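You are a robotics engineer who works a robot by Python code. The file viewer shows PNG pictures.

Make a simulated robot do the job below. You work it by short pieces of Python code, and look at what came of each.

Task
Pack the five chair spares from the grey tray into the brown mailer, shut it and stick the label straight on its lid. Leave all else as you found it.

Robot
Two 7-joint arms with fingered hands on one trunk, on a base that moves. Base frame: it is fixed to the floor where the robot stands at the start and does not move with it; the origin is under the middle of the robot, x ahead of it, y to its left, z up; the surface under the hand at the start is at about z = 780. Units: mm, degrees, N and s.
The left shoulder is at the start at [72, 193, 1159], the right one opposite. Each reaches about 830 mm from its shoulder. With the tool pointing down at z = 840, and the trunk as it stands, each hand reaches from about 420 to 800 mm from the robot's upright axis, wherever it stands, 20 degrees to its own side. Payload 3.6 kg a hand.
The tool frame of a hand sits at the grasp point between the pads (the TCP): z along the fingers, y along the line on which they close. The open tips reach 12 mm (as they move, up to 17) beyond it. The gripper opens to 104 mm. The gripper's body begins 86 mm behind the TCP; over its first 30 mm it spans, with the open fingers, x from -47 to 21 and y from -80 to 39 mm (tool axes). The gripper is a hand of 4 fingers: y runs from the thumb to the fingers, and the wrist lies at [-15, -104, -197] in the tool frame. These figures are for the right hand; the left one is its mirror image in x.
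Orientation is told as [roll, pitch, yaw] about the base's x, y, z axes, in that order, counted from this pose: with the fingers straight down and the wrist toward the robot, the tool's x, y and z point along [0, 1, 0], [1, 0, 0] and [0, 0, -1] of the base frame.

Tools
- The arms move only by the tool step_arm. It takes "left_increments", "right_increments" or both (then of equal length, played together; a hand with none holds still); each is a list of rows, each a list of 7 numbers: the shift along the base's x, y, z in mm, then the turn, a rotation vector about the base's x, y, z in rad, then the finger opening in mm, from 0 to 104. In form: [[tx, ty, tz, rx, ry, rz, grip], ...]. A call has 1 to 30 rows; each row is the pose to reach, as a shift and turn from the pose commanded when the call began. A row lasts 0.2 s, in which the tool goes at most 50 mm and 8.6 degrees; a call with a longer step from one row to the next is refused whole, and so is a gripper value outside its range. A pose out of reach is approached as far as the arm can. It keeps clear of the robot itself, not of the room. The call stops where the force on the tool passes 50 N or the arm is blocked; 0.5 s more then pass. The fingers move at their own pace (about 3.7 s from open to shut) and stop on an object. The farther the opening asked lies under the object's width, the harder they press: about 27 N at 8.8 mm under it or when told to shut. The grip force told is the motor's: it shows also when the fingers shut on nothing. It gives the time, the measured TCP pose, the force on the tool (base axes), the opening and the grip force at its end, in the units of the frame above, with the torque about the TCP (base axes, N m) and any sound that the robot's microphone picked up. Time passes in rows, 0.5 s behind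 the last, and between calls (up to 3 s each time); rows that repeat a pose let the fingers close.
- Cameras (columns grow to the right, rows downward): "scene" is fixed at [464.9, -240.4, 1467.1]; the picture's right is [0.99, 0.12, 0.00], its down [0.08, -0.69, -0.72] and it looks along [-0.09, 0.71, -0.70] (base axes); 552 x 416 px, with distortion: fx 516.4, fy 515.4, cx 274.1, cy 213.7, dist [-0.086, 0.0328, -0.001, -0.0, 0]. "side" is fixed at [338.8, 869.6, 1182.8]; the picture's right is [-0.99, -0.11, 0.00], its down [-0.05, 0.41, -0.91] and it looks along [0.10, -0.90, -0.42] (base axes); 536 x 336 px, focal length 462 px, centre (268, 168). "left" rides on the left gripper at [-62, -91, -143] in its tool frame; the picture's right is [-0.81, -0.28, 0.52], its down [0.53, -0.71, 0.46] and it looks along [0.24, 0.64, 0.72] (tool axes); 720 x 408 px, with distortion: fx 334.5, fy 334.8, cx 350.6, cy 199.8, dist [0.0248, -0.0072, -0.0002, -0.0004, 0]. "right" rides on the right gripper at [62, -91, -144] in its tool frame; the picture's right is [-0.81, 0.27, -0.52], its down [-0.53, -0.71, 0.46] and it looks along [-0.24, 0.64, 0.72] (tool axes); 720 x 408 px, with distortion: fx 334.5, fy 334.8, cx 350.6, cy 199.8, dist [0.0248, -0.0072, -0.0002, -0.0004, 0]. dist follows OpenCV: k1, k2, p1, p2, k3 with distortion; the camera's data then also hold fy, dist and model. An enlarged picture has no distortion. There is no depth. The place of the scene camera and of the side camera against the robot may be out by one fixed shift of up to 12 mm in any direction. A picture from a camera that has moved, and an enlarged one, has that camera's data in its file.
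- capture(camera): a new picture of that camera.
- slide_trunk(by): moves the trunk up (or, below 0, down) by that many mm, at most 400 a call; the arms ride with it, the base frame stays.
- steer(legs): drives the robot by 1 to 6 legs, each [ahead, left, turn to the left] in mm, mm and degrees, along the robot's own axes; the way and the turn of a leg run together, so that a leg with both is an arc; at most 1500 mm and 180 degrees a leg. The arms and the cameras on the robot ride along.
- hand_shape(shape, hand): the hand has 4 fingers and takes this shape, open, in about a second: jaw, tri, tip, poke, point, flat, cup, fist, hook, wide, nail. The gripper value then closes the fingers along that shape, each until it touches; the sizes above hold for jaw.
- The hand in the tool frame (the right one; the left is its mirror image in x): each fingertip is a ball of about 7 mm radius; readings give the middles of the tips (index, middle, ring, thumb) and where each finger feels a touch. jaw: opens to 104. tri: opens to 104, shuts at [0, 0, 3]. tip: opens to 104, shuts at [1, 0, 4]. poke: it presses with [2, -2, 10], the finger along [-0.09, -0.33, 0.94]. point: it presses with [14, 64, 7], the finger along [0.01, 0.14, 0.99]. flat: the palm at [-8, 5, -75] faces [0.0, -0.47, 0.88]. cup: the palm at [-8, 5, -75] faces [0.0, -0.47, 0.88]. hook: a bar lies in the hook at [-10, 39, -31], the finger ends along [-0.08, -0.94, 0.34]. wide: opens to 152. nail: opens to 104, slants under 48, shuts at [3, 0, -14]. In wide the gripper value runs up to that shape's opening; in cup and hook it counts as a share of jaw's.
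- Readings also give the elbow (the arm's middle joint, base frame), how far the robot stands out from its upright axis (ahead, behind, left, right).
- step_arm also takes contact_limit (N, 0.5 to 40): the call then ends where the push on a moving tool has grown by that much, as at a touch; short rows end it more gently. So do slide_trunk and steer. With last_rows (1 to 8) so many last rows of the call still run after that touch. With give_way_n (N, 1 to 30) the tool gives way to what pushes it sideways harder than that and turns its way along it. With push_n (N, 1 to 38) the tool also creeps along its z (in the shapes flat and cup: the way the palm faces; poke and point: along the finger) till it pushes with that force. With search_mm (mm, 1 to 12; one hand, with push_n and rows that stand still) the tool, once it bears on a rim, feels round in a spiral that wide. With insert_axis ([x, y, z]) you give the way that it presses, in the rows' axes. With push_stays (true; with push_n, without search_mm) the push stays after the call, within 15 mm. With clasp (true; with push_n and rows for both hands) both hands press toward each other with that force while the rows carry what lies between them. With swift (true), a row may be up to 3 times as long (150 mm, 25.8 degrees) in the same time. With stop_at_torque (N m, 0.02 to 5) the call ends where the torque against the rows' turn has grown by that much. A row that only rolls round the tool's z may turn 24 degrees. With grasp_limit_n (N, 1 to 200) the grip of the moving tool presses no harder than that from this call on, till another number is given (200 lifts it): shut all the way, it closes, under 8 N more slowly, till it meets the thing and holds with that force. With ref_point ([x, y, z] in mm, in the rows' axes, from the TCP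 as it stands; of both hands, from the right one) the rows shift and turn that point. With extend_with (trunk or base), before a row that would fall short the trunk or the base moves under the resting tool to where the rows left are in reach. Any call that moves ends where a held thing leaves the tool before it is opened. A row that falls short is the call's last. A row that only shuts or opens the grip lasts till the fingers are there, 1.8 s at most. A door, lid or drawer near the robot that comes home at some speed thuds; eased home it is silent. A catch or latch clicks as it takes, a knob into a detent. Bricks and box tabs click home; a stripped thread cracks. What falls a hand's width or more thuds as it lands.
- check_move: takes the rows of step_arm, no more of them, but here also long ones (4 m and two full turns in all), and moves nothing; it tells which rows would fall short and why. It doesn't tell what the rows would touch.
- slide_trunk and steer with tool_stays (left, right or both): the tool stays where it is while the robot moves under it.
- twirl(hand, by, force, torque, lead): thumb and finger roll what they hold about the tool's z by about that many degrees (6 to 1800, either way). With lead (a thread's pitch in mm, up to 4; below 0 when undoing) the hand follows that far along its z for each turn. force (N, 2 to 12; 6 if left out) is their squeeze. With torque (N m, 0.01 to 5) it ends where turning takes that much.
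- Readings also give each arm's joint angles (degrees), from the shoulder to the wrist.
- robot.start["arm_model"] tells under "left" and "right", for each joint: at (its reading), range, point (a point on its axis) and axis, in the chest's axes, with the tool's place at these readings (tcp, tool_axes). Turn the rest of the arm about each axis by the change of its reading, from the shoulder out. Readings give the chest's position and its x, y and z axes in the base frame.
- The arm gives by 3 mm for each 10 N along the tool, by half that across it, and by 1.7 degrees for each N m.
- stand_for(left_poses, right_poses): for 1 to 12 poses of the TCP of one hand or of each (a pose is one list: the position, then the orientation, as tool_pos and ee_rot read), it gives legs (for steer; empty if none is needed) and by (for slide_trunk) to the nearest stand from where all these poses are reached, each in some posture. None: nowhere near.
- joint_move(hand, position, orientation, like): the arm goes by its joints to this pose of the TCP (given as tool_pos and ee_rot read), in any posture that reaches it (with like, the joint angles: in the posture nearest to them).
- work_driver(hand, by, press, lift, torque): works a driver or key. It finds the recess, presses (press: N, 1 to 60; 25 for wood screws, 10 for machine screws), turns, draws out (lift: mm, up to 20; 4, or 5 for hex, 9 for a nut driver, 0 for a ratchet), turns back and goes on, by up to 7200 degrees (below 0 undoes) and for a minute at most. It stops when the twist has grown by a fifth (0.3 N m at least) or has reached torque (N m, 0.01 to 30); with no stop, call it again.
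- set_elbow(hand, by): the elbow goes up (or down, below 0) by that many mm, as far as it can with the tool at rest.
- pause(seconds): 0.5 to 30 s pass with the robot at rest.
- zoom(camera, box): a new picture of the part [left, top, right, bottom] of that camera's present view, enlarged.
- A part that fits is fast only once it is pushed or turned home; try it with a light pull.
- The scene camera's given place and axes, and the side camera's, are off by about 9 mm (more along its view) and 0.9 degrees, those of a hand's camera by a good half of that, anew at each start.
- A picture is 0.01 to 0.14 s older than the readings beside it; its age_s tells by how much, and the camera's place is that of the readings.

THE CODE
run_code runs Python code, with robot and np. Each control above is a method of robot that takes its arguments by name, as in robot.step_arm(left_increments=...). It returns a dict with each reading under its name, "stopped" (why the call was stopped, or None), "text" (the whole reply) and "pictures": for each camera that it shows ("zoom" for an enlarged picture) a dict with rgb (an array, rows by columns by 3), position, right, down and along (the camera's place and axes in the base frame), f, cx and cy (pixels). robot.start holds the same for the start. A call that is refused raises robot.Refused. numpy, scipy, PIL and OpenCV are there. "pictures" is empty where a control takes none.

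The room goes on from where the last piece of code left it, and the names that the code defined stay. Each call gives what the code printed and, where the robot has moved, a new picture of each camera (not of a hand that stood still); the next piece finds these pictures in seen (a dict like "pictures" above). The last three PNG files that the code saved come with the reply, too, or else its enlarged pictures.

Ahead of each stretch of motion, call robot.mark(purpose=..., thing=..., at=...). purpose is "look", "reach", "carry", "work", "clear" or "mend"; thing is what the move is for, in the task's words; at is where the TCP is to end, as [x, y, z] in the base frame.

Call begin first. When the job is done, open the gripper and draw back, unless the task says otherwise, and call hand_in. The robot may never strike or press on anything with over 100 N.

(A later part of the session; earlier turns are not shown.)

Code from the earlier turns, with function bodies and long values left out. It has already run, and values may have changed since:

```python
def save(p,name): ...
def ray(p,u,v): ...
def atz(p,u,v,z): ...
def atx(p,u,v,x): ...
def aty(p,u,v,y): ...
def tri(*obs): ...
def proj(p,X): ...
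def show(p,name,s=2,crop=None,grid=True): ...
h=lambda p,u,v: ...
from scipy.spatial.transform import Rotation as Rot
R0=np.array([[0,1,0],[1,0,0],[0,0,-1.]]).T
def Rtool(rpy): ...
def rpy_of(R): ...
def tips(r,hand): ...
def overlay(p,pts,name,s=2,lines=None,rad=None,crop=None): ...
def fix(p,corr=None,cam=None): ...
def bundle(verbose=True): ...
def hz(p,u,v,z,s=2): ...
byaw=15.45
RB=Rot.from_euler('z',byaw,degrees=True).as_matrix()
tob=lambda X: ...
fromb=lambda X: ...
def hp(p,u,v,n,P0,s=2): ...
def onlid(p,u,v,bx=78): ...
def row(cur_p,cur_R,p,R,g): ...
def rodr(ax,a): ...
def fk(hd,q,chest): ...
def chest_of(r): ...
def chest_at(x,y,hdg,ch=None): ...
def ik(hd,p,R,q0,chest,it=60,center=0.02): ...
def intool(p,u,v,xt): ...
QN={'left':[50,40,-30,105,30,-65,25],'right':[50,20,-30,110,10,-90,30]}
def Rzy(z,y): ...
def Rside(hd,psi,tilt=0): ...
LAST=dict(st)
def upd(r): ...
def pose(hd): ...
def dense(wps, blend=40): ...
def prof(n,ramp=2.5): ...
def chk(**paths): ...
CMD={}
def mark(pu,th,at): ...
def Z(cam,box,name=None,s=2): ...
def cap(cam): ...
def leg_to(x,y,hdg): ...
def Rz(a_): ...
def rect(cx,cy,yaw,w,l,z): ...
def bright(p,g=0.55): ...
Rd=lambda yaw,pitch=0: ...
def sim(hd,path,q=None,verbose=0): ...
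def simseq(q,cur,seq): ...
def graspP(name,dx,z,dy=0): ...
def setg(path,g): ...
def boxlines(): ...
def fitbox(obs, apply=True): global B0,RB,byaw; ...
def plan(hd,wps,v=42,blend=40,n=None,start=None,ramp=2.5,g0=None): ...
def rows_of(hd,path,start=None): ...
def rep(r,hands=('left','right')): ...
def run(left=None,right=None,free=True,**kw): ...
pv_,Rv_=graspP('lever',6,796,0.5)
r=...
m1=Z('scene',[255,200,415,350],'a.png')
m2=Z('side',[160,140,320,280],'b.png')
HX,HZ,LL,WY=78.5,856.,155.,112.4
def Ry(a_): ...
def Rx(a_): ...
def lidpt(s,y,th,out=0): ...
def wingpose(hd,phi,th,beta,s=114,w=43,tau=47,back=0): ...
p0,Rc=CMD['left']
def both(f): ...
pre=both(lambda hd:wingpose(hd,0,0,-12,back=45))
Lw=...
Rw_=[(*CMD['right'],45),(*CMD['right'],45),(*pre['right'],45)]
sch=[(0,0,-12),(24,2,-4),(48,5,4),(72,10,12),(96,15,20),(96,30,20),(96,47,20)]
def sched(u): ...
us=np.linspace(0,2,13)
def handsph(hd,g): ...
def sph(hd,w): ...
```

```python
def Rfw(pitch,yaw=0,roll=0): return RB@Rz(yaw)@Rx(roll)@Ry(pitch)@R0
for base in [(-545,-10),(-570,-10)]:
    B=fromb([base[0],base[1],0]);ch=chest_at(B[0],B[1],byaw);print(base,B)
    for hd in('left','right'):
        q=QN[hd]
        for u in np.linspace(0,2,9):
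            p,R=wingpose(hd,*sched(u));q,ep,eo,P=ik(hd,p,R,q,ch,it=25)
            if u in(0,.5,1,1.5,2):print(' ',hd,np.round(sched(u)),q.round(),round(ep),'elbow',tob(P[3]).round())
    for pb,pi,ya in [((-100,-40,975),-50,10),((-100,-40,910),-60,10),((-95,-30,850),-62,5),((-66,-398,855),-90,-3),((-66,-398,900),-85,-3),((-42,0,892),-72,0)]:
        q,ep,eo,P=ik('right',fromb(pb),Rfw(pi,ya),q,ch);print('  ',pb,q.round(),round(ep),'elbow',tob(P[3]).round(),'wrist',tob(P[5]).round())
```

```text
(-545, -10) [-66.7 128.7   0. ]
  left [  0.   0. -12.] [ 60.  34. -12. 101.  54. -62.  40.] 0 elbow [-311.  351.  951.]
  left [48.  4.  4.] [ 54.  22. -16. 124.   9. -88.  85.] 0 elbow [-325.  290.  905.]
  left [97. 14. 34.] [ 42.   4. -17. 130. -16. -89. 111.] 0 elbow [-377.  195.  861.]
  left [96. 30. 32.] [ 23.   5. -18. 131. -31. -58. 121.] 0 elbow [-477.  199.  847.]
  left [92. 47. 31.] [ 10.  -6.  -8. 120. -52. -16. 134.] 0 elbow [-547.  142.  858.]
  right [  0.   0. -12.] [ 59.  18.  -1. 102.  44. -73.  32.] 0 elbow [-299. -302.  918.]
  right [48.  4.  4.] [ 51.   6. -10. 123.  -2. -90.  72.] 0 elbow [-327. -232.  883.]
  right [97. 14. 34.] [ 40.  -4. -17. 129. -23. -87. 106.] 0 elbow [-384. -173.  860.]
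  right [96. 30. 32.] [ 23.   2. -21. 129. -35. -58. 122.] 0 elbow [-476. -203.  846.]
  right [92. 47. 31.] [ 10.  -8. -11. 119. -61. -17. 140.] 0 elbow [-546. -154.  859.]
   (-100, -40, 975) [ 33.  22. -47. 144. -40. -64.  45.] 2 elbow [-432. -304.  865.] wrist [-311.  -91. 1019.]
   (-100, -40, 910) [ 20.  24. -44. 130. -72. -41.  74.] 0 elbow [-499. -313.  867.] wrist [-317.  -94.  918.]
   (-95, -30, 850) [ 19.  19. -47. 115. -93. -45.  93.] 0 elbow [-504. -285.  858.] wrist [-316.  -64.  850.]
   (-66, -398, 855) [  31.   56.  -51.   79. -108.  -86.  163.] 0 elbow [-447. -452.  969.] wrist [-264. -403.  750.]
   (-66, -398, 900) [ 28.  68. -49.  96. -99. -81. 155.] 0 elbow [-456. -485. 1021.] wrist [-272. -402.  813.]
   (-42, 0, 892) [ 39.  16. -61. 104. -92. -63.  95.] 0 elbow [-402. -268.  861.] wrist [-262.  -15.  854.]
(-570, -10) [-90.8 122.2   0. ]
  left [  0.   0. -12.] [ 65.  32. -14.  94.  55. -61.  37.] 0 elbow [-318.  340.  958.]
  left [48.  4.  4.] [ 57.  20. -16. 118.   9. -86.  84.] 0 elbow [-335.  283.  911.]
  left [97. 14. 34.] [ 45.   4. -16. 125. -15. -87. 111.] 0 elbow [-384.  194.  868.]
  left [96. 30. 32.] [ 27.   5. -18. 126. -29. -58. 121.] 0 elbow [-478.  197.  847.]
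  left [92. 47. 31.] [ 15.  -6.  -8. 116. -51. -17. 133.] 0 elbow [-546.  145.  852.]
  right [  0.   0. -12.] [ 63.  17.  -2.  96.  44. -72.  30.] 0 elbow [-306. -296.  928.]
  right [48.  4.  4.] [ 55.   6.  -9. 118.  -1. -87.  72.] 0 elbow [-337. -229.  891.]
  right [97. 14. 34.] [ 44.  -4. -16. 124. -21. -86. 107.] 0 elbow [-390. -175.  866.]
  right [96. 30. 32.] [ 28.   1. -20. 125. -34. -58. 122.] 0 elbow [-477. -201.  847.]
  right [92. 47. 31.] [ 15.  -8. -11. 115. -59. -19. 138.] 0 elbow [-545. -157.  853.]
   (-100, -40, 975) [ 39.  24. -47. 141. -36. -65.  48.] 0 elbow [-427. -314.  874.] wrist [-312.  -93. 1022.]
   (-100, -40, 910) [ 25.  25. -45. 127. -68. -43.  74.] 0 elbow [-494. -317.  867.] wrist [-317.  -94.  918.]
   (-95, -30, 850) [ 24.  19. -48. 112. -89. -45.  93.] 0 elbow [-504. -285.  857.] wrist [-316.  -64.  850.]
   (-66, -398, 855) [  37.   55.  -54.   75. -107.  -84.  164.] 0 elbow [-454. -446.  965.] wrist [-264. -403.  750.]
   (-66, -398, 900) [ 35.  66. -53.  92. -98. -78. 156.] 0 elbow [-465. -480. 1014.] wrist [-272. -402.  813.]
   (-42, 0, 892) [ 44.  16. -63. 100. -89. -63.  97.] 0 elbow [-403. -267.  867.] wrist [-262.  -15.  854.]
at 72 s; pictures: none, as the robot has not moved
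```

```python
WING=[(3,0),(6,11),(17,28),(38,47),(67,63.7),(125.3,63.7),(148.5,0)]
def plates(th=0,phl=0,phr=0,ga=0):
    P={}
    P['lid']=[lidpt(s,y,th) for s,y in[(0,-WY),(0,WY),(LL,WY),(LL,-WY)]]
    for nm,sg,ph in(('wl',1,phl),('wr',-1,phr)):
        P[nm]=[lidpt(s,sg*WY,th)+Ry(-th)@Rz(sg*ph)@np.array([0,sg*w,0]) for s,w in WING]
    P['flap']=[lidpt(LL,y,th)+Ry(-th-ga)@np.array([0,0,w]) for w,y in[(0,-108),(0,108),(55,106),(66,92),(66,-92),(55,-106)]]
    P['front']=[[-78.5,y,z] for y,z in[(-123,783),(123,783),(123,855),(-123,855)]]
    P['back']=[[78.5,y,z] for y,z in[(-123,783),(123,783),(123,855),(-123,855)]]
    for y in(-123,-116.5,116.5,123):P['side%d'%y]=[[x,y,z] for x,z in[(-78.5,783),(78.5,783),(78.5,855),(-78.5,855)]]
    P['table']=[[x,y,780] for x,y in[(-149,-800),(500,-800),(500,800),(-149,800)]]
    return {k:np.array(v,float) for k,v in P.items()}
def dpoly(X,V):
    n=np.cross(V[1]-V[0],V[-1]-V[0]);n/=np.linalg.norm(n);dd=(X-V[0])@n;ins=np.ones(len(X),bool);de=np.full(len(X),1e9)
    for i in range(len(V)):
        A,B=V[i],V[(i+1)%len(V)];E=B-A;ins&=np.cross(E,X-A)@n>=0
        t=np.clip((X-A)@E/(E@E),0,1);de=np.minimum(de,np.linalg.norm(X-A-t[:,None]*E,axis=1))
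    return np.where(ins,abs(dd),de)
NAMES=[f+str(i) for f in'imrt' for i in range(9)]+['palm']*15+['flange','wrist','cam']
def clear(hd,w,P,skip=()):
    X,rr=sph(hd,w);o=[]
    for k,V in P.items():
        if k in skip:continue
        dd=dpoly(X,V)-rr-1.5;i=dd.argmin();o.append((round(float(dd[i]),1),k,NAMES[i]))
    return sorted(o)[:2]
def hh(wl,wr):
    A,ra=sph('left',wl);B,rb=sph('right',wr);D=np.linalg.norm(A[:,None]-B[None],axis=2)-ra[:,None]-rb[None];i,j=np.unravel_index(D.argmin(),D.shape);return round(float(D[i,j])),NAMES[i],NAMES[j]
p0,Rc=CMD['left']
pre=both(lambda hd:wingpose(hd,0,0,-12,back=50))
endp=fromb([0,240,1008])
pa=plan('left',[(p0+[0,0,75],Rc,45),(endp,pre['left'][1],45)],v=44,blend=30,g0=45)
print([clear('left',w,plates())[0] for w in pa])
if chk(left=pa) and min(clear('left',w,plates())[0][0] for w in pa)>8:
    mark('clear','chair spare: lever paddle',endp)
    r=run(left=[(p0,Rc,45)]);r=run(left=pa)
    m1=Z('scene',[255,200,415,370],'a.png')
    Bs=fromb([-580,-15,0]); lg=leg_to(Bs[0],Bs[1],byaw); print(lg)
    mark('reach','brown mailer: side flaps of the lid',fromb([-110,195,1008]))
    r=upd(robot.steer(legs=[lg]));CMD=both(pose);rep(r);print(r['robot x, y, heading'])
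```

```text
[(18.0, 'lid', 'm6'), (18.0, 'lid', 'm6'), (18.1, 'lid', 'm6'), (18.7, 'lid', 'm6'), (19.4, 'lid', 'm6'), (20.3, 'wl', 'm6'), (23.8, 'wl', 'm5'), (31.8, 'wl', 'm3'), (52.7, 'wl', 'i0'), (69.6, 'wl', 'i0'), (76.1, 'wl', 'i0')]
{'left': 11} ['every row is in reach']
t 73.3 stopped: None
left pos [456.3, 269.7, 834.6] box [ -3.4 -10.5 834.6] cmd [ -3.2 -10.5 834.5] rot [0.0, -0.2, 15.1] F [0.6, 0.7, -0.1] M [-0.02, -0.01, -0.05] w 43.3 gf 0.1 
   q [77.5, 16.6, -71.9, 113.3, 16.3, -100.2, 74.6] elbow [-164.5  279.1  960.6] tips [[-6.0, 30.1, 3.8], [10.8, 30.5, 4.3], [26.6, 30.2, -0.1], [-0.8, -30.4, 2.3]]
  * left_mean force : [-0.06, -0.14, 0.2]
  * right_mean force : [-0.14, 0.1, 0.03]
t 75.9 stopped: None
left pos [393.9, 515.2, 1007.5] box [   0.5  242.7 1007.5] cmd [   0.2  241.  1007.8] rot [-43.4, -8.8, 23.3] F [-0.1, 1.0, -0.3] M [0.01, -0.01, 0.01] w 43.8 gf 0.1 
   q [32.5, 98.8, -16.2, 131.9, 57.1, -16.1, 85.6] elbow [-371.4  525.4 1198.6] tips [[-6.0, 30.1, 3.8], [10.8, 30.5, 4.3], [26.6, 30.2, -0.1], [-0.8, -30.4, 2.3]]
[-113.16695889137372, -35.84237912860297, -0.558262925644355]
t 77.7 stopped: None
left pos [296.3, 445.5, 1007.8] box [-111.9  201.  1007.8] cmd [-111.9  201.  1007.8] rot [-43.5, -8.7, 22.7] F [-0.5, 1.0, -0.1] M [-0.02, 0.0, -0.01] w 43.8 gf 0.0 
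   q [32.6, 98.7, -16.2, 131.9, 57.0, -16.4, 85.6] elbow [-484.7  487.8 1198.1] tips [[-6.0, 30.1, 3.8], [10.8, 30.5, 4.3], [26.6, 30.2, -0.1], [-0.8, -30.4, 2.3]]
right pos [382.0, -66.3, 963.6] box [-162.8 -315.5  963.6] cmd [-162.8 -315.5  963.6] rot [90.0, -0.1, -9.8] F [0.9, 0.3, -1.0] M [0.01, 0.02, 0.0] w 70.0 gf 0.1 
   q [13.0, 13.1, 42.5, 117.1, 99.5, -61.9, 25.2] elbow [-573.7 -295.9  864.7] tips [[5.9, 42.4, 4.2], [-11.2, 42.3, 4.5], [-27.4, 43.2, -0.2], [-0.5, -43.1, 3.1]]
[-100.4, 114.0, 15.0]
at 78 s; pictures: scene, right, left, side, a.png
```

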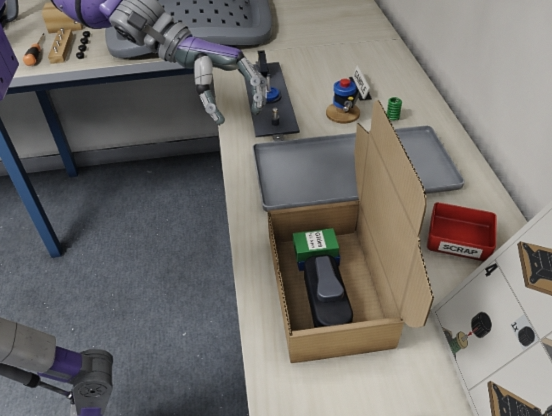

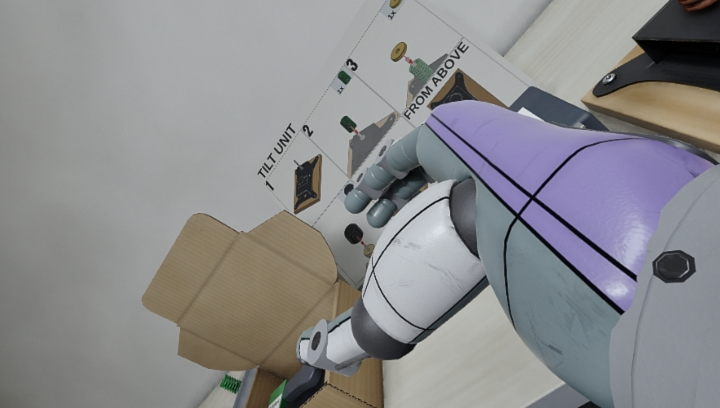

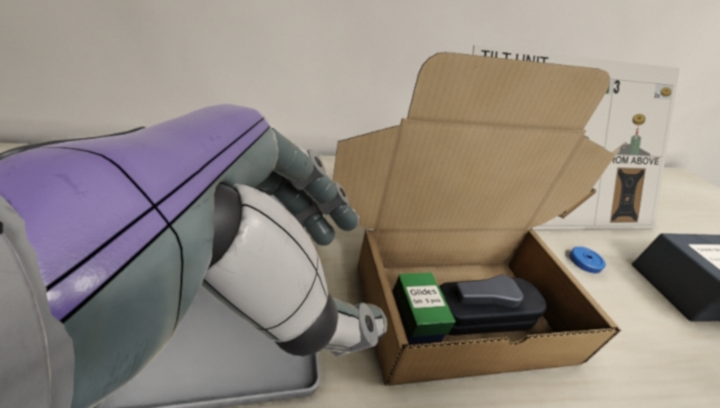

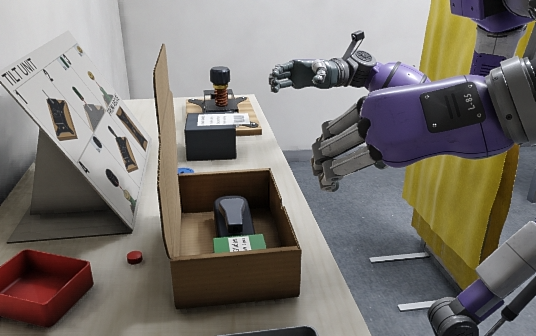

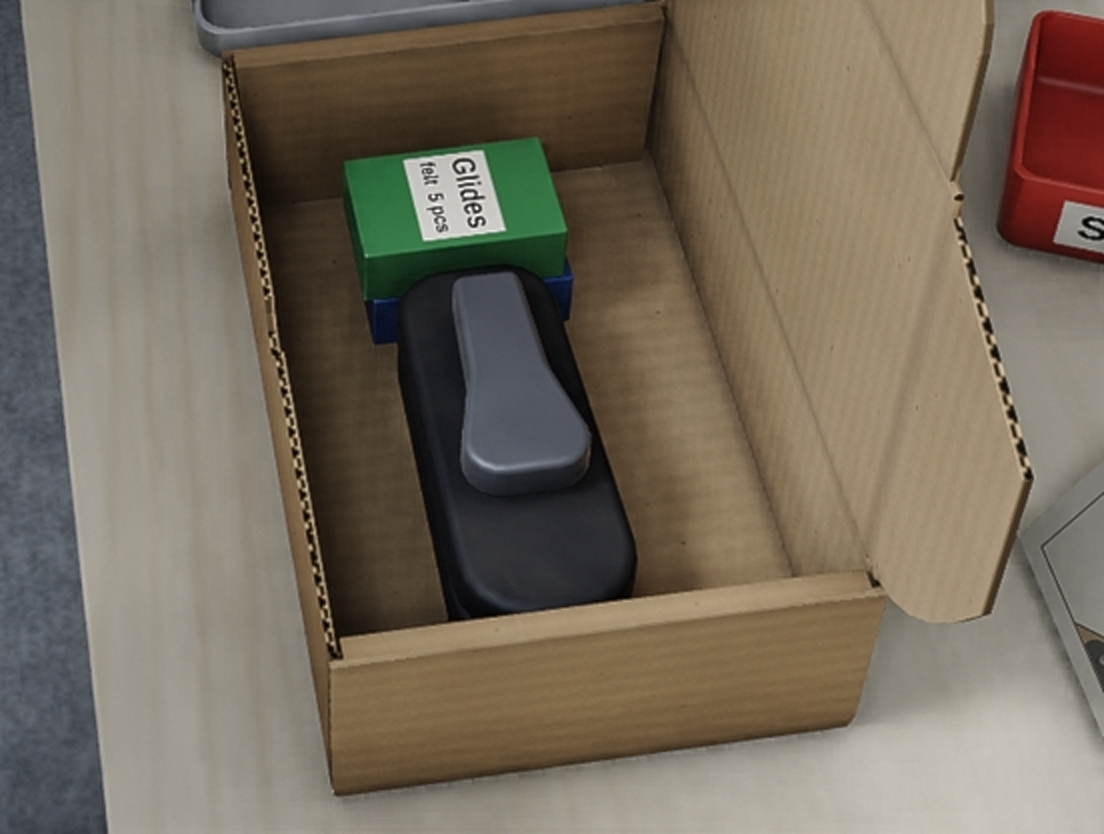

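```python
def plines(P,keys=('lid','wl','wr','flap')): return [[fromb(x) for x in list(P[k])+[P[k][0]]] for k in keys]
n1=Z('left',[320,40,640,400]);overlay(fix(n1),None,'a.png',lines=plines(plates())+boxlines())
n2=Z('side',[130,30,330,330]);overlay(fix(n2),tips(LAST,'left'),'b.png',lines=plines(plates())+boxlines(),rad=7)
pre=both(lambda hd:wingpose(hd,0,0,-12,back=55));gp=both(lambda hd:wingpose(hd,0,0,-12))
PA=both(lambda hd:plan(hd,[(pre[hd][0]-RB[:,0]*60+RB[:,1]*(8 if hd=='left' else -20),pre[hd][1],36),(*pre[hd],30),(*gp[hd],24)],n=16,blend=18))
for hd in PA: print([clear(hd,w,plates())[0] for w in PA[hd][6:]])
us=np.linspace(0,2,13)[1:]
FP=both(lambda hd:[(*wingpose(hd,*sched(u)),3) for u in us])
chk(left=PA['left']+FP['left'],right=PA['right']+FP['right'])
for hd in PA: sim(hd,PA[hd]+FP[hd],verbose=3)
print([hh(a_,b_) for a_,b_ in zip(FP['left'],FP['right'])])
print([clear('left',w,plates(sched(u)[1],sched(u)[0],sched(u)[0]),skip=['wl'])[0] for u,w in zip(us,FP['left'])])
```

```text
[(64.7, 'wl', 'm1'), (51.7, 'wl', 'm0'), (40.4, 'wl', 'm0'), (32.3, 'wl', 'm0'), (30.2, 'wl', 'm0'), (24.0, 'wl', 't0'), (13.3, 'wl', 't0'), (10.7, 'wl', 'm0'), (10.1, 'wl', 'm0'), (9.7, 'wl', 'r0')]
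[(121.7, 'wr', 'i0'), (101.8, 'wr', 'i0'), (82.8, 'wr', 'i0'), (65.3, 'wr', 'i0'), (48.6, 'wr', 'i0'), (35.0, 'wr', 'i0'), (25.8, 'wr', 't0'), (11.2, 'wr', 't0'), (10.2, 'wr', 'm0'), (9.7, 'wr', 'r0')]
{'left': 28, 'right': 28} ['left hand would fall short: row 22, 23, 24, 25, 26, 27, 28 (row 22: joint 1, 7 at its end (1 is at the shoulder); short by 14.0 mm and 11.0 degrees; another posture of the arm reaches the last pose; with extend_with the robot looks for a place from which the rows are in reach)']
    [-108.  201. 1008.] [ 30.  98. -13. 131.  59. -17.  83.] 0 elbow [-481.  489. 1195.] wrist [-250.  330. 1123.]
    [ -61.  202. 1010.] [ -5. 105.  20. 122.  59. -12.  89.] 0 elbow [-435.  477. 1219.] wrist [-204.  331. 1125.]
    [  -7.  203. 1012.] [-16. 117.  26. 110.  61.  -4.  93.] 0 elbow [-384.  452. 1247.] wrist [-150.  331. 1127.]
    [  47.  200. 1013.] [-21. 130.  24.  97.  65.   6.  97.] 0 elbow [-332.  410. 1273.] wrist [ -96.  327. 1128.]
    [ 78. 180. 996.] [-30. 134.  31.  90.  65.   6.  99.] 0 elbow [-301.  392. 1255.] wrist [ -65.  308. 1111.]
    [ 78. 158. 973.] [-43. 129.  49.  91.  63.  -4.  92.] 0 elbow [-299.  406. 1207.] wrist [ -65.  286. 1088.]
    [ 38. 143. 970.] [-55. 128.  71. 115.  29. -61. 148.] 0 elbow [-297.  409. 1172.] wrist [-142.  176. 1099.]
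    [  7. 109. 958.] [-66. 131.  84. 120.  31. -77. 172.] 15 elbow [-283.  394. 1135.] wrist [-167.  132. 1099.]
    [-19. 110. 933.] [-66. 127.  77. 127.  16. -75. 172.] 35 elbow [-301.  412. 1133.] wrist [-202.  148. 1069.]
    [-37. 113. 902.] [-66. 125.  67. 131.  -4. -76. 172.] 52 elbow [-309.  418. 1129.] wrist [-236.  157. 1028.]
    [-159. -313.  965.] [ 14.  14.  42. 117.  99. -62.  26.] 0 elbow [-569. -300.  865.] wrist [-336. -449.  952.]
    [-110. -286.  978.] [ 21.  23.  32. 118.  86. -60.  32.] 0 elbow [-525. -344.  876.] wrist [-279. -431. 1001.]
    [ -53. -255.  993.] [ 35.  33.  17. 116.  72. -62.  38.] 0 elbow [-456. -384.  905.] wrist [-211. -399. 1059.]
    [   4. -224. 1009.] [ 55.  38.  -1. 108.  62. -67.  41.] 0 elbow [-377. -397.  948.] wrist [-143. -356. 1114.]
    [  75. -193. 1009.] [ 70.  32. -13.  92.  56. -66.  37.] 0 elbow [-312. -365.  974.] wrist [ -68. -320. 1124.]
    [  78. -158.  973.] [ 67.  28. -16.  92.  51. -61.  38.] 0 elbow [-316. -347.  957.] wrist [ -65. -286. 1088.]
    [  38. -143.  970.] [ 59.  16. -19. 114.   5. -86.  84.] 0 elbow [-334. -285.  911.] wrist [-142. -176. 1099.]
    [   7. -109.  958.] [ 48.   1. -20. 121. -18. -87. 113.] 0 elbow [-383. -204.  871.] wrist [-189. -113. 1066.]
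    [ -19. -110.  933.] [ 31.   4. -23. 123. -33. -60. 125.] 0 elbow [-470. -218.  847.] wrist [-237. -110.  981.]
    [ -37. -113.  902.] [ 18.  -3. -14. 113. -61. -24. 145.] 0 elbow [-540. -183.  846.] wrist [-260. -120.  887.]
[(283, 't0', 't0'), (230, 'cam', 'cam'), (201, 'cam', 'cam'), (183, 'cam', 'cam'), (156, 'wrist', 'wrist'), (117, 'wrist', 'wrist'), (115, 'wrist', 'wrist'), (113, 'wrist', 'wrist'), (110, 'wrist', 'wrist'), (108, 'wrist', 'wrist'), (118, 'wrist', 'wrist'), (130, 'wrist', 'wrist')]
[(31.7, 'lid', 'i0'), (31.2, 'lid', 'i0'), (30.2, 'lid', 'i0'), (29.2, 'lid', 'i0'), (28.1, 'lid', 'i0'), (27.0, 'lid', 'i0'), (27.0, 'lid', 'i0'), (27.1, 'lid', 'i0'), (27.1, 'lid', 'i0'), (27.2, 'lid', 'i0'), (20.0, 'side123', 'r2'), (9.7, 'side123', 'r1')]
at 78 s; pictures: scene, side, a.png, b.png
```

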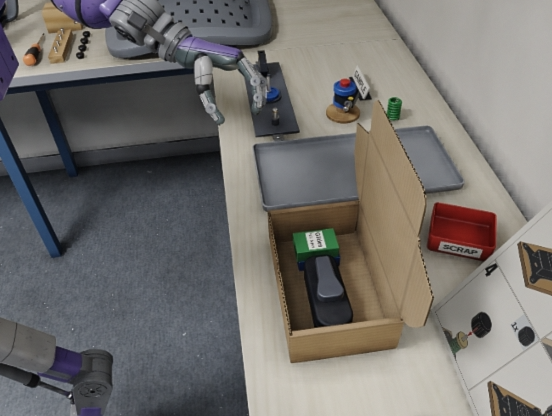

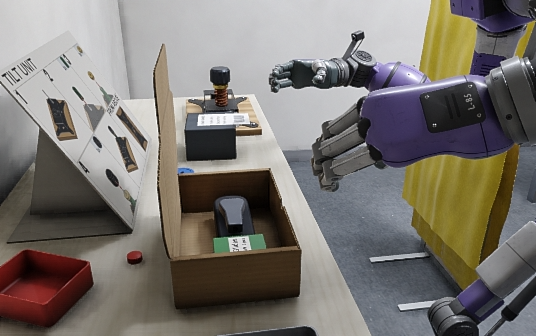

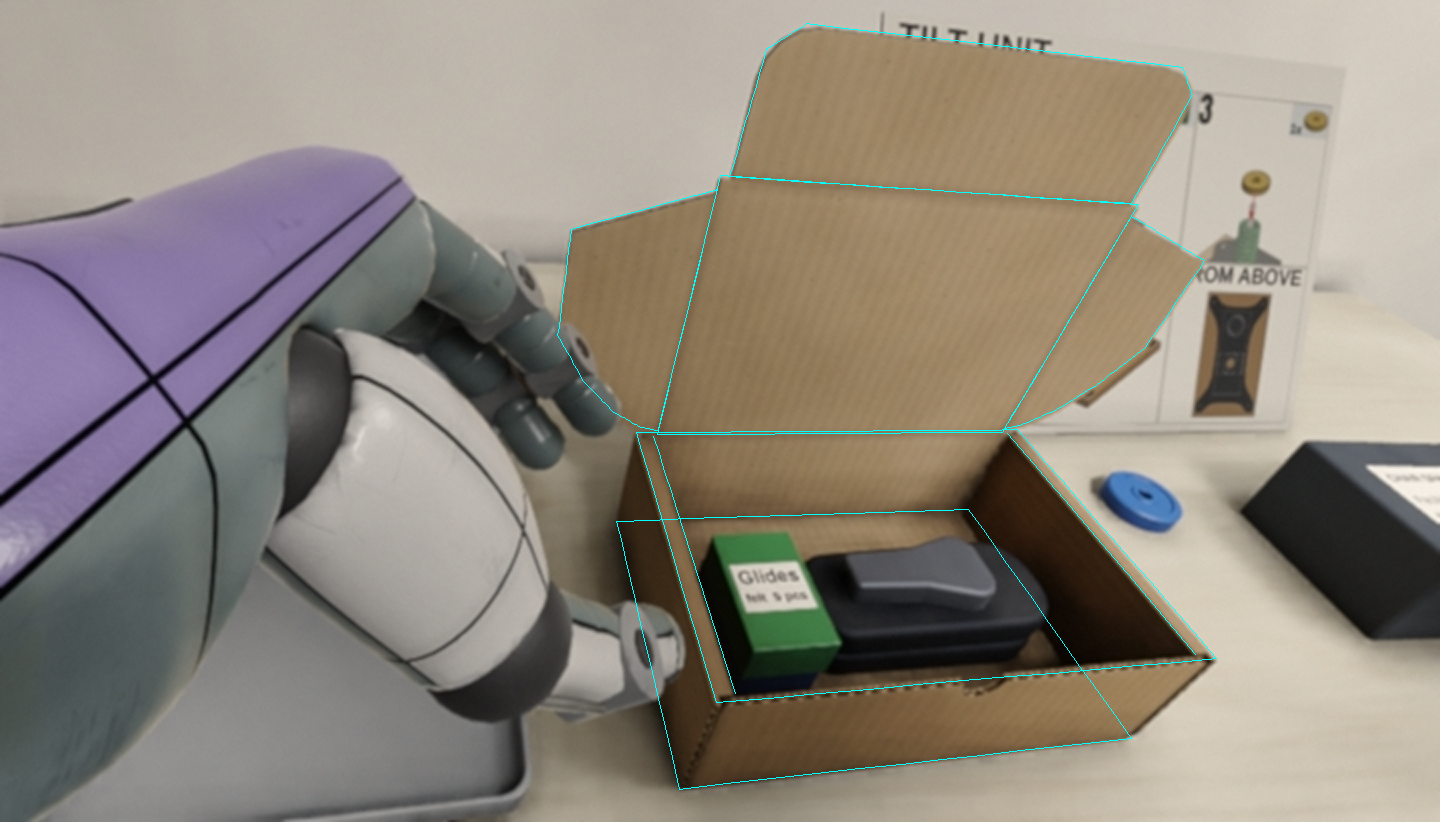

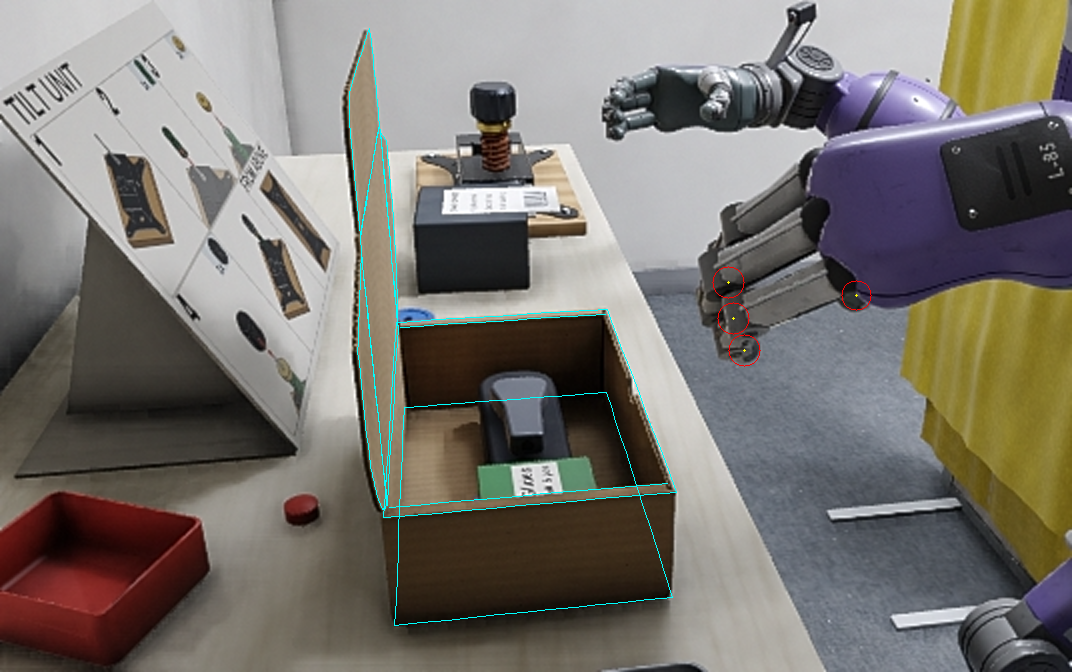

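```python
ch=chest_of(LAST)
for goalb in ([10,215,1018],[40,215,1022]):
    gl=fromb(goalb)
    qg,ep,eo,P=ik('left',gl,pre['left'][1],[62,40,-12,105,58,-66,48],ch);print('goal',qg,ep,tob(P[3]))
    q0=np.array(LAST['left_joint angles'])
    for t in np.linspace(0,1,9):
        p,R,P,A=fk('left',q0+(qg-q0)*t,ch);print(tob(p),rpy_of(R),tob(P[3]),clear('left',(p,R,44),plates())[0])
    sim('left',PA['left'][10:]+FP['left'],q=qg,verbose=4)
```

```text
goal [ 59.4  47.   -7.8 105.2  67.1 -63.3  41. ] 2.604892696897332e-13 [-375.   404.4  986.2]
[-112.2  200.8 1007.1] [-43.4  -8.7  22.7] [-483.5  488.9 1198.4] (150.2, 'wl', 'm3')
[ -86.5  218.1 1013.9] [-42.6 -11.6  25.7] [-481.6  491.3 1165.5] (137.3, 'wl', 'm3')
[ -64.3  233.  1018.8] [-42.1 -13.4  28.2] [-475.7  489.8 1133. ] (126.5, 'wl', 'i0')
[ -45.5  244.3 1021.6] [-41.9 -14.1  30. ] [-466.1  484.5 1101.8] (118.4, 'wl', 'i0')
[ -29.5  250.7 1022.4] [-41.9 -14.   31. ] [-453.   475.5 1072.4] (111.3, 'wl', 'i0')
[ -16.1  251.5 1021.5] [-42.  -13.1  31. ] [-436.8  462.7 1045.6] (102.8, 'wl', 'i0')
[  -5.   245.9 1019.9] [-42.4 -11.8  29.7] [-418.   446.5 1022. ] (91.1, 'wl', 'i0')
[   3.8  233.6 1018.4] [-42.9 -10.2  27.2] [-397.2  427.  1002.1] (76.0, 'wl', 'i0')
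[  10.  215. 1018.] [-43.6  -8.7  23.4] [-375.   404.4  986.2] (59.5, 'wl', 'i0')
    [  65.  197. 1013.] [ 70.  40. -15.  93.  64. -62.  37.] 0 elbow [-329.  375.  992.] wrist [ -79.  325. 1128.]
    [ 78. 160. 975.] [ 69.  36. -19.  91.  58. -57.  38.] 0 elbow [-323.  352.  975.] wrist [ -65.  288. 1090.]
    [ 38. 143. 970.] [ 60.  25. -20. 115.  12. -84.  89.] 0 elbow [-337.  302.  927.] wrist [-142.  176. 1099.]
    [ -2. 110. 950.] [ 43.  10. -20. 125. -17. -80. 120.] 0 elbow [-410.  223.  864.] wrist [-208.  112. 1039.]
    [-32. 112. 913.] [ 21.   5. -16. 119. -44. -37. 136.] 0 elbow [-522.  199.  845.] wrist [-256.  113.  919.]
    [-37. 113. 902.] [ 18.  -1. -11. 115. -55. -22. 141.] 0 elbow [-542.  171.  846.] wrist [-260.  120.  887.]
goal [ 65.9  44.  -11.4  97.8  66.6 -63.7  37.9] 3.5040636720219573e-13 [-349.1  391.5  992.2]
[-112.2  200.8 1007.1] [-43.4  -8.7  22.7] [-483.5  488.9 1198.4] (150.2, 'wl', 'm3')
[ -81.2  223.9 1015.6] [-42.5 -12.2  26.4] [-481.4  491.3 1163.7] (136.4, 'wl', 'i0')
[ -54.6  243.8 1021.6] [-42.1 -14.3  29.5] [-474.2  489.4 1129.6] (125.1, 'wl', 'i0')
[ -31.9  258.6 1024.7] [-42.  -15.1  31.8] [-462.1  483.1 1097.3] (119.5, 'wl', 'i0')
[ -12.4  266.7 1025.2] [-42.1 -14.8  33. ] [-445.5  472.5 1067.7] (114.4, 'wl', 'i0')
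[   4.5  266.8 1023.9] [-42.2 -13.7  32.9] [-425.1  457.9 1041.7] (105.9, 'wl', 'i0')
[  19.1  258.3 1022. ] [-42.6 -12.1  31.3] [-401.6  439.3 1020.1] (91.9, 'wl', 'i0')
[  31.1  240.9 1020.9] [-43.  -10.4  28.1] [-375.9  417.1 1003.5] (72.3, 'wl', 'i0')
[  40.  215. 1022.] [-43.6  -8.7  23.4] [-349.1  391.5  992.2] (50.7, 'wl', 'i0')
    [  65.  197. 1013.] [ 70.  40. -15.  93.  64. -62.  37.] 0 elbow [-329.  374.  991.] wrist [ -79.  325. 1128.]
    [ 78. 160. 975.] [ 68.  35. -19.  91.  58. -58.  38.] 0 elbow [-322.  351.  974.] wrist [ -65.  288. 1090.]
    [ 38. 143. 970.] [ 60.  25. -20. 115.  11. -84.  89.] 0 elbow [-337.  301.  926.] wrist [-142.  176. 1099.]
    [ -2. 110. 950.] [ 43.  10. -20. 125. -17. -80. 119.] 0 elbow [-410.  222.  864.] wrist [-208.  112. 1039.]
    [-32. 112. 913.] [ 21.   5. -16. 119. -44. -37. 136.] 0 elbow [-522.  198.  845.] wrist [-256.  113.  919.]
    [-37. 113. 902.] [ 18.  -1. -11. 115. -55. -22. 141.] 0 elbow [-542.  170.  846.] wrist [-260.  120.  887.]
at 78 s; pictures: none, as the robot has not moved
```

```python
mark('reach','brown mailer: side flaps of the lid',gp['left'][0])
gl=fromb([35,212,1020])
r=upd(robot.joint_move(hand='left',position=[float(x) for x in gl],orientation=[float(x) for x in rpy_of(pre['left'][1])],like=[64,42,-10,99,65,-65,38]))
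pm,Rm=pose('left');CMD['left']=(0.6*gl+0.4*pm,pre['left'][1]);rep(r,['left'])
PA={'left':plan('left',[(*pre['left'],32),(*gp['left'],22)],n=13,blend=18),
    'right':plan('right',[(pre['right'][0]-RB[:,0]*45-RB[:,1]*20,pre['right'][1],34),(*pre['right'],30),(*gp['right'],22)],n=13,blend=18)}
for hd in PA: print([clear(hd,w,plates())[0] for w in PA[hd][5:]])
if not r['stopped'] and chk(left=PA['left']+FP['left'],right=PA['right']+FP['right']):
    r=run(**PA)
    n1=Z('scene',[320,60,480,200],'a.png');n2=Z('scene',[350,240,500,380],'b.png')
```

```text
t 79.6 stopped: None
left pos [434.8, 492.9, 1019.9] box [  34.2  210.5 1019.9] cmd [  34.7  211.4 1020. ] rot [-43.9, -8.8, 23.5] F [0.2, 0.2, 0.2] M [-0.01, -0.04, 0.01] w 43.8 gf 0.1 
   q [73.2, 58.5, -31.8, 99.7, 75.2, -48.0, 45.5] elbow [-367.8  438.2 1047.4] tips [[-6.0, 30.1, 3.8], [10.8, 30.5, 4.3], [26.6, 30.2, -0.1], [-0.8, -30.4, 2.3]]
[(29.0, 'wl', 't0'), (21.4, 'wl', 't0'), (15.3, 'wl', 't0'), (11.6, 'wl', 't0'), (10.5, 'wl', 'm0'), (9.6, 'wl', 'm0'), (9.1, 'wl', 'm0'), (8.6, 'wl', 'r0')]
[(112.1, 'wr', 'i0'), (86.8, 'wr', 'i0'), (63.7, 'wr', 'i0'), (44.4, 'wr', 'i0'), (32.6, 'wr', 'm0'), (11.8, 'wr', 't0'), (9.4, 'wr', 'm0'), (8.6, 'wr', 'r0')]
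{'left': 25, 'right': 25} ['every row is in reach']
t 82.7 stopped: None
left pos [491.6, 454.5, 971.1] box [ 79.  158.6 971.1] cmd [ 78.6 158.1 972.1] rot [-43.8, -8.7, 23.5] F [0.4, 0.9, 0.2] M [0.01, 0.0, 0.01] w 20.6 gf 0.0 
   q [75.5, 45.8, -37.1, 90.8, 65.0, -45.6, 46.0] elbow [-323.9  390.6 1016.5] tips [[-5.4, 17.2, 4.4], [11.2, 17.8, 4.3], [26.5, 19.5, -0.3], [0.2, -17.9, 3.3]]
right pos [572.6, 151.1, 970.9] box [  77.9 -155.4  970.9] cmd [  78.3 -157.   972. ] rot [43.7, -8.9, 7.1] F [-1.3, -0.5, 0.1] M [-0.01, -0.03, 0.01] w 21.2 gf 0.0 
   q [66.3, 25.8, -13.4, 92.6, 49.6, -63.2, 36.7] elbow [-314.4 -337.8  950. ] tips [[6.1, 14.5, 3.1], [-11.3, 18.6, 3.4], [-27.2, 18.1, 0.0], [-0.2, -14.0, 1.7]]
at 83 s; pictures: scene, right, left, side, a.png, b.png
```

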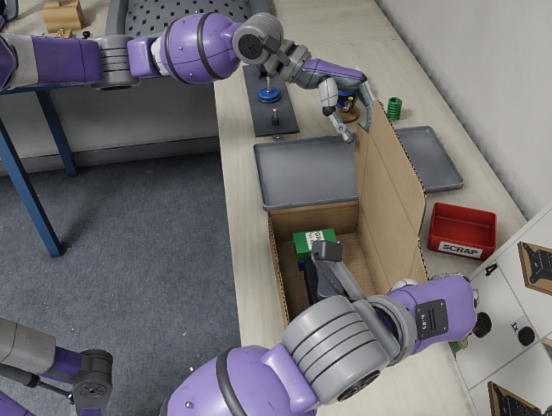

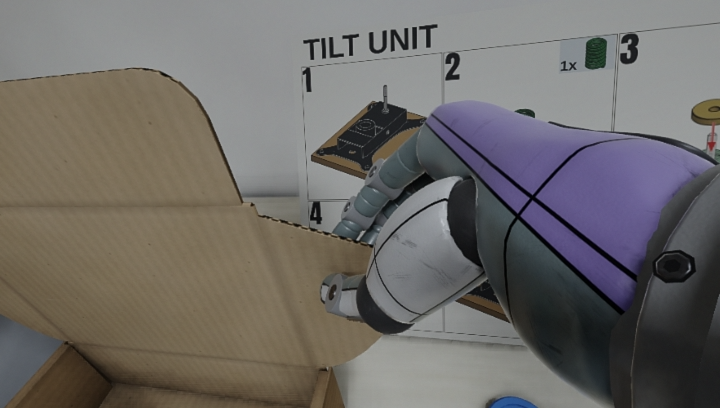

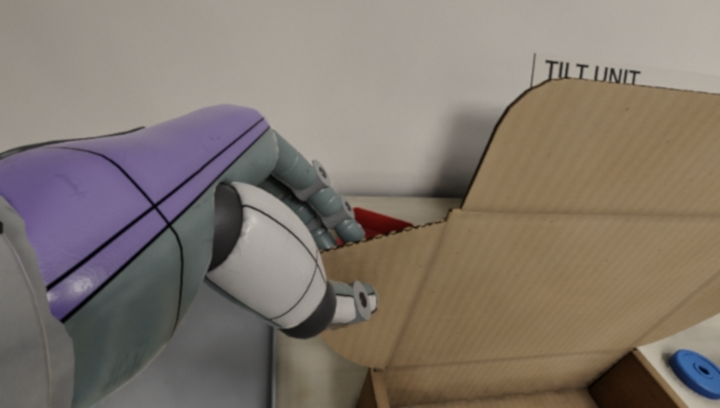

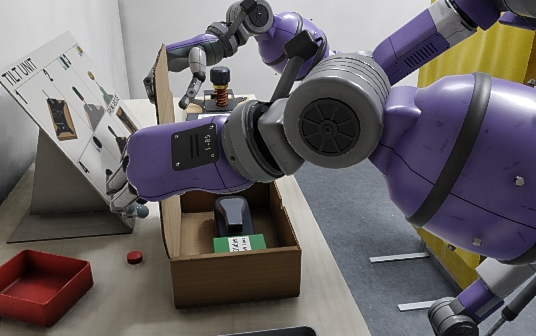

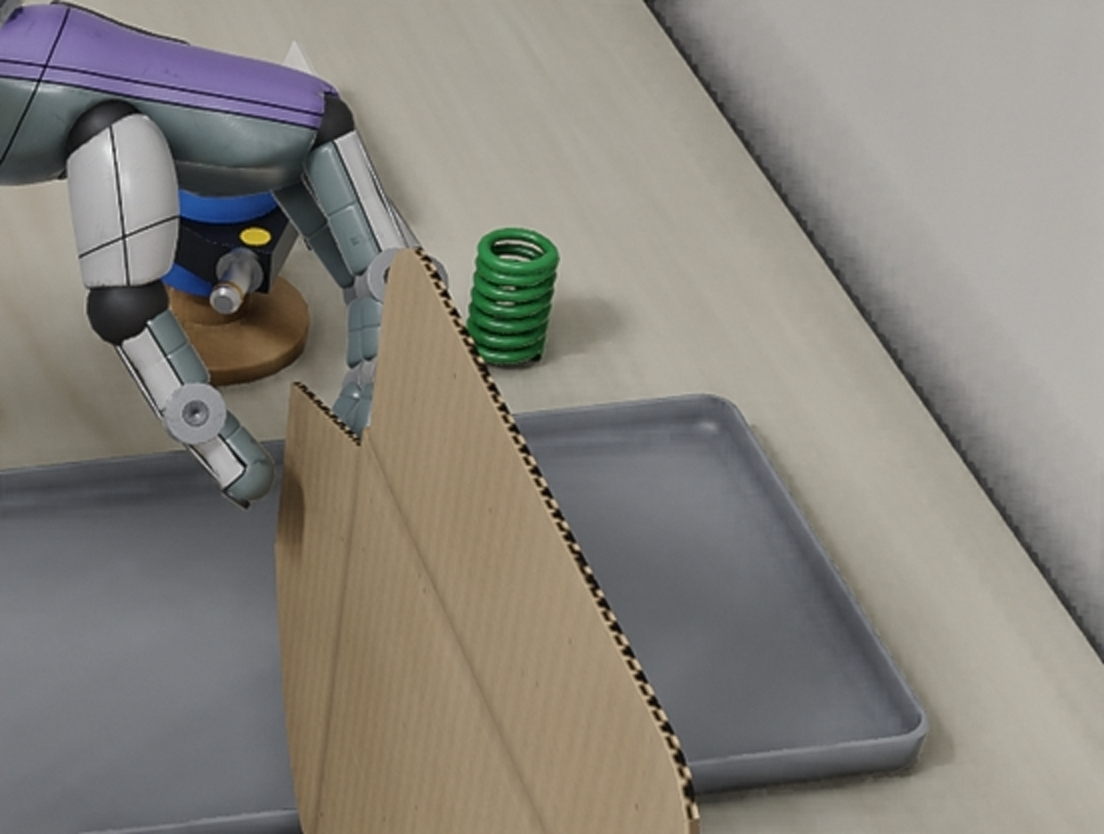

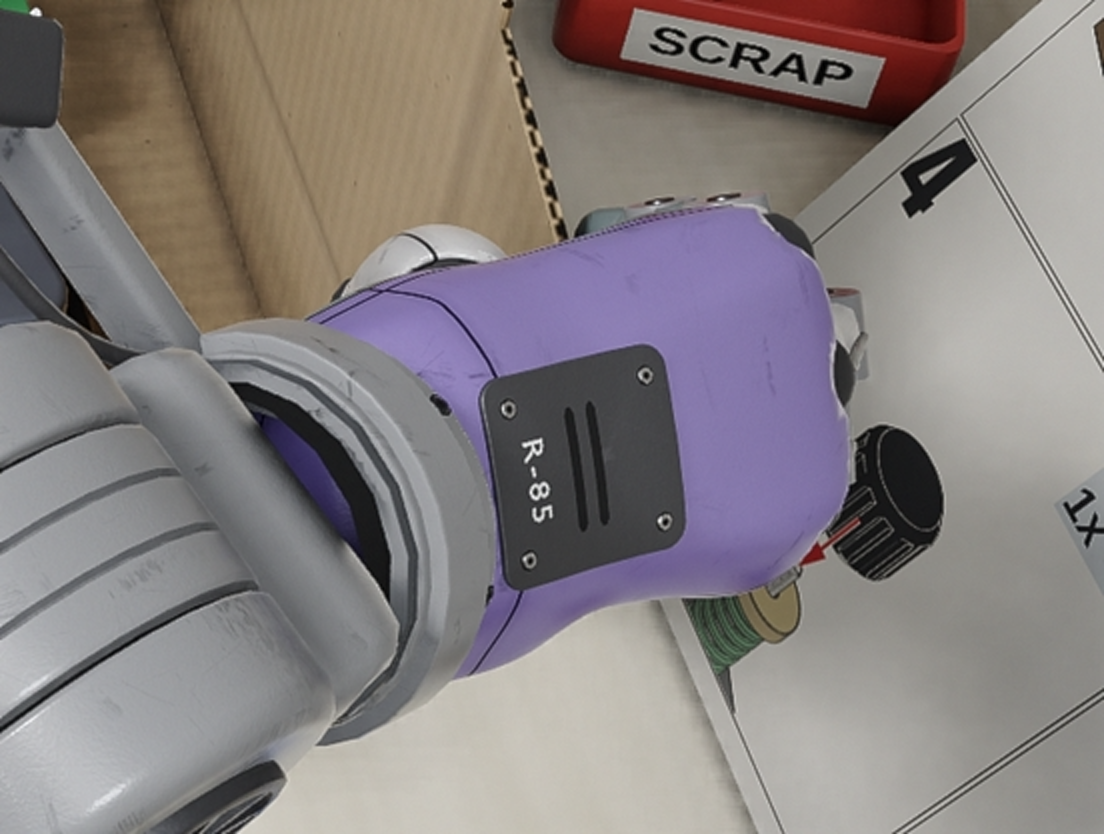

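```python
mark('work','brown mailer: side flaps of the lid',wingpose('left',*sched(2))[0])
r=run(left=[(*gp['left'],0)],right=[(*gp['right'],0)],grasp_limit_n=9,free=False)
if max(r['left_gripper_width'],r['right_gripper_width'])>8:
    r=run(left=[(*gp['left'],0)],right=[(*gp['right'],0)],free=False)
def foldpath(u0,u1,n,g=0): return both(lambda hd:[(*wingpose(hd,*sched(u0+(u1-u0)*t)),g) for t in prof(n,1.5)])
r=run(**foldpath(0,0.5,10),free=False)
def look(P,boxes=((255,90,485,370),(120,20,360,320)),extra=None):
    T_=np.vstack([tips(LAST,'left'),tips(LAST,'right')])
    global n1,n2
    n1=Z('scene',boxes[0]);overlay(fix(n1),T_,'a.png',lines=plines(P)+boxlines()[1:2],rad=7)
    n2=Z('side',boxes[1]);overlay(fix(n2),T_,'b.png',lines=plines(P)+boxlines()[1:2],rad=7)
ph,th,_=sched(0.5);look(plates(th,ph,ph));n3=cap('left');overlay(fix(n3),None,'c.png',lines=plines(plates(th,ph,ph)))
```

```text
t 83.4 stopped: None
left pos [491.7, 452.9, 973.7] box [ 78.7 157.1 973.7] cmd [ 78.5 157.8 972.6] rot [-43.7, -8.8, 23.4] F [0.1, -0.2, 1.0] M [0.0, 0.01, 0.02] w 3.3 gf 0.1 
   q [75.5, 45.9, -37.0, 91.0, 65.0, -45.6, 46.2] elbow [-326.4  389.5 1017.3] tips [[-5.9, 8.0, 5.0], [11.0, 9.2, 3.9], [26.5, 12.8, 0.2], [0.2, -10.4, 3.2]]
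right pos [573.2, 148.7, 973.7] box [  77.9 -157.9  973.7] cmd [  78.5 -157.8  972.6] rot [43.7, -8.9, 7.1] F [-0.3, -0.8, -0.3] M [0.02, -0.04, 0.01] w 3.2 gf 0.1 
   q [66.4, 26.0, -13.2, 92.7, 49.9, -63.3, 36.5] elbow [-315.1 -337.6  952.4] tips [[6.0, 7.5, 4.9], [-10.6, 11.1, 3.5], [-26.6, 10.6, -0.1], [-0.8, -10.2, 3.4]]
t 86.0 stopped: None
left pos [455.3, 431.3, 971.0] box [ 37.9 145.7 971. ] cmd [ 38.1 143.2 970.3] rot [-45.4, 0.5, 61.0] F [-2.3, 3.4, -0.3] M [0.17, 0.05, -0.07] w 1.0 gf 9.3 
   q [66.7, 36.8, -33.0, 115.1, 17.1, -80.4, 102.6] elbow [-331.6  350.3  972.2] tips [[-5.5, 3.5, 4.2], [10.3, 5.9, 3.5], [28.1, 6.4, 0.1], [0.1, -9.4, 2.7]]
right pos [530.6, 150.0, 972.1] box [  37.1 -145.5  972.1] cmd [  38.1 -143.2  970.3] rot [45.7, 0.7, -30.6] F [1.1, -3.1, 1.5] M [-0.08, -0.02, 0.01] w 0.0 gf 9.4 
   q [57.7, 12.0, -14.7, 114.9, 2.2, -86.5, 79.5] elbow [-336.7 -268.9  903.5] tips [[5.8, 5.7, 4.8], [-10.8, 6.4, 4.1], [-27.0, 6.1, 1.1], [-0.2, -8.5, 3.0]]
  * left_touch : [[-5.8, -0.5, 3.8], [11.4, 2.1, 3.1], [25.5, 2.2, 2.8], [0.4, -3.4, 2.8]]
  * right_touch : [[6.1, 0.4, 4.5], [-11.2, 0.8, 3.8], [-26.5, 1.1, 1.7], [0.0, -0.9, 3.8]]
at 86 s; pictures: scene, right, left, side, a.png, b.png, c.png
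```

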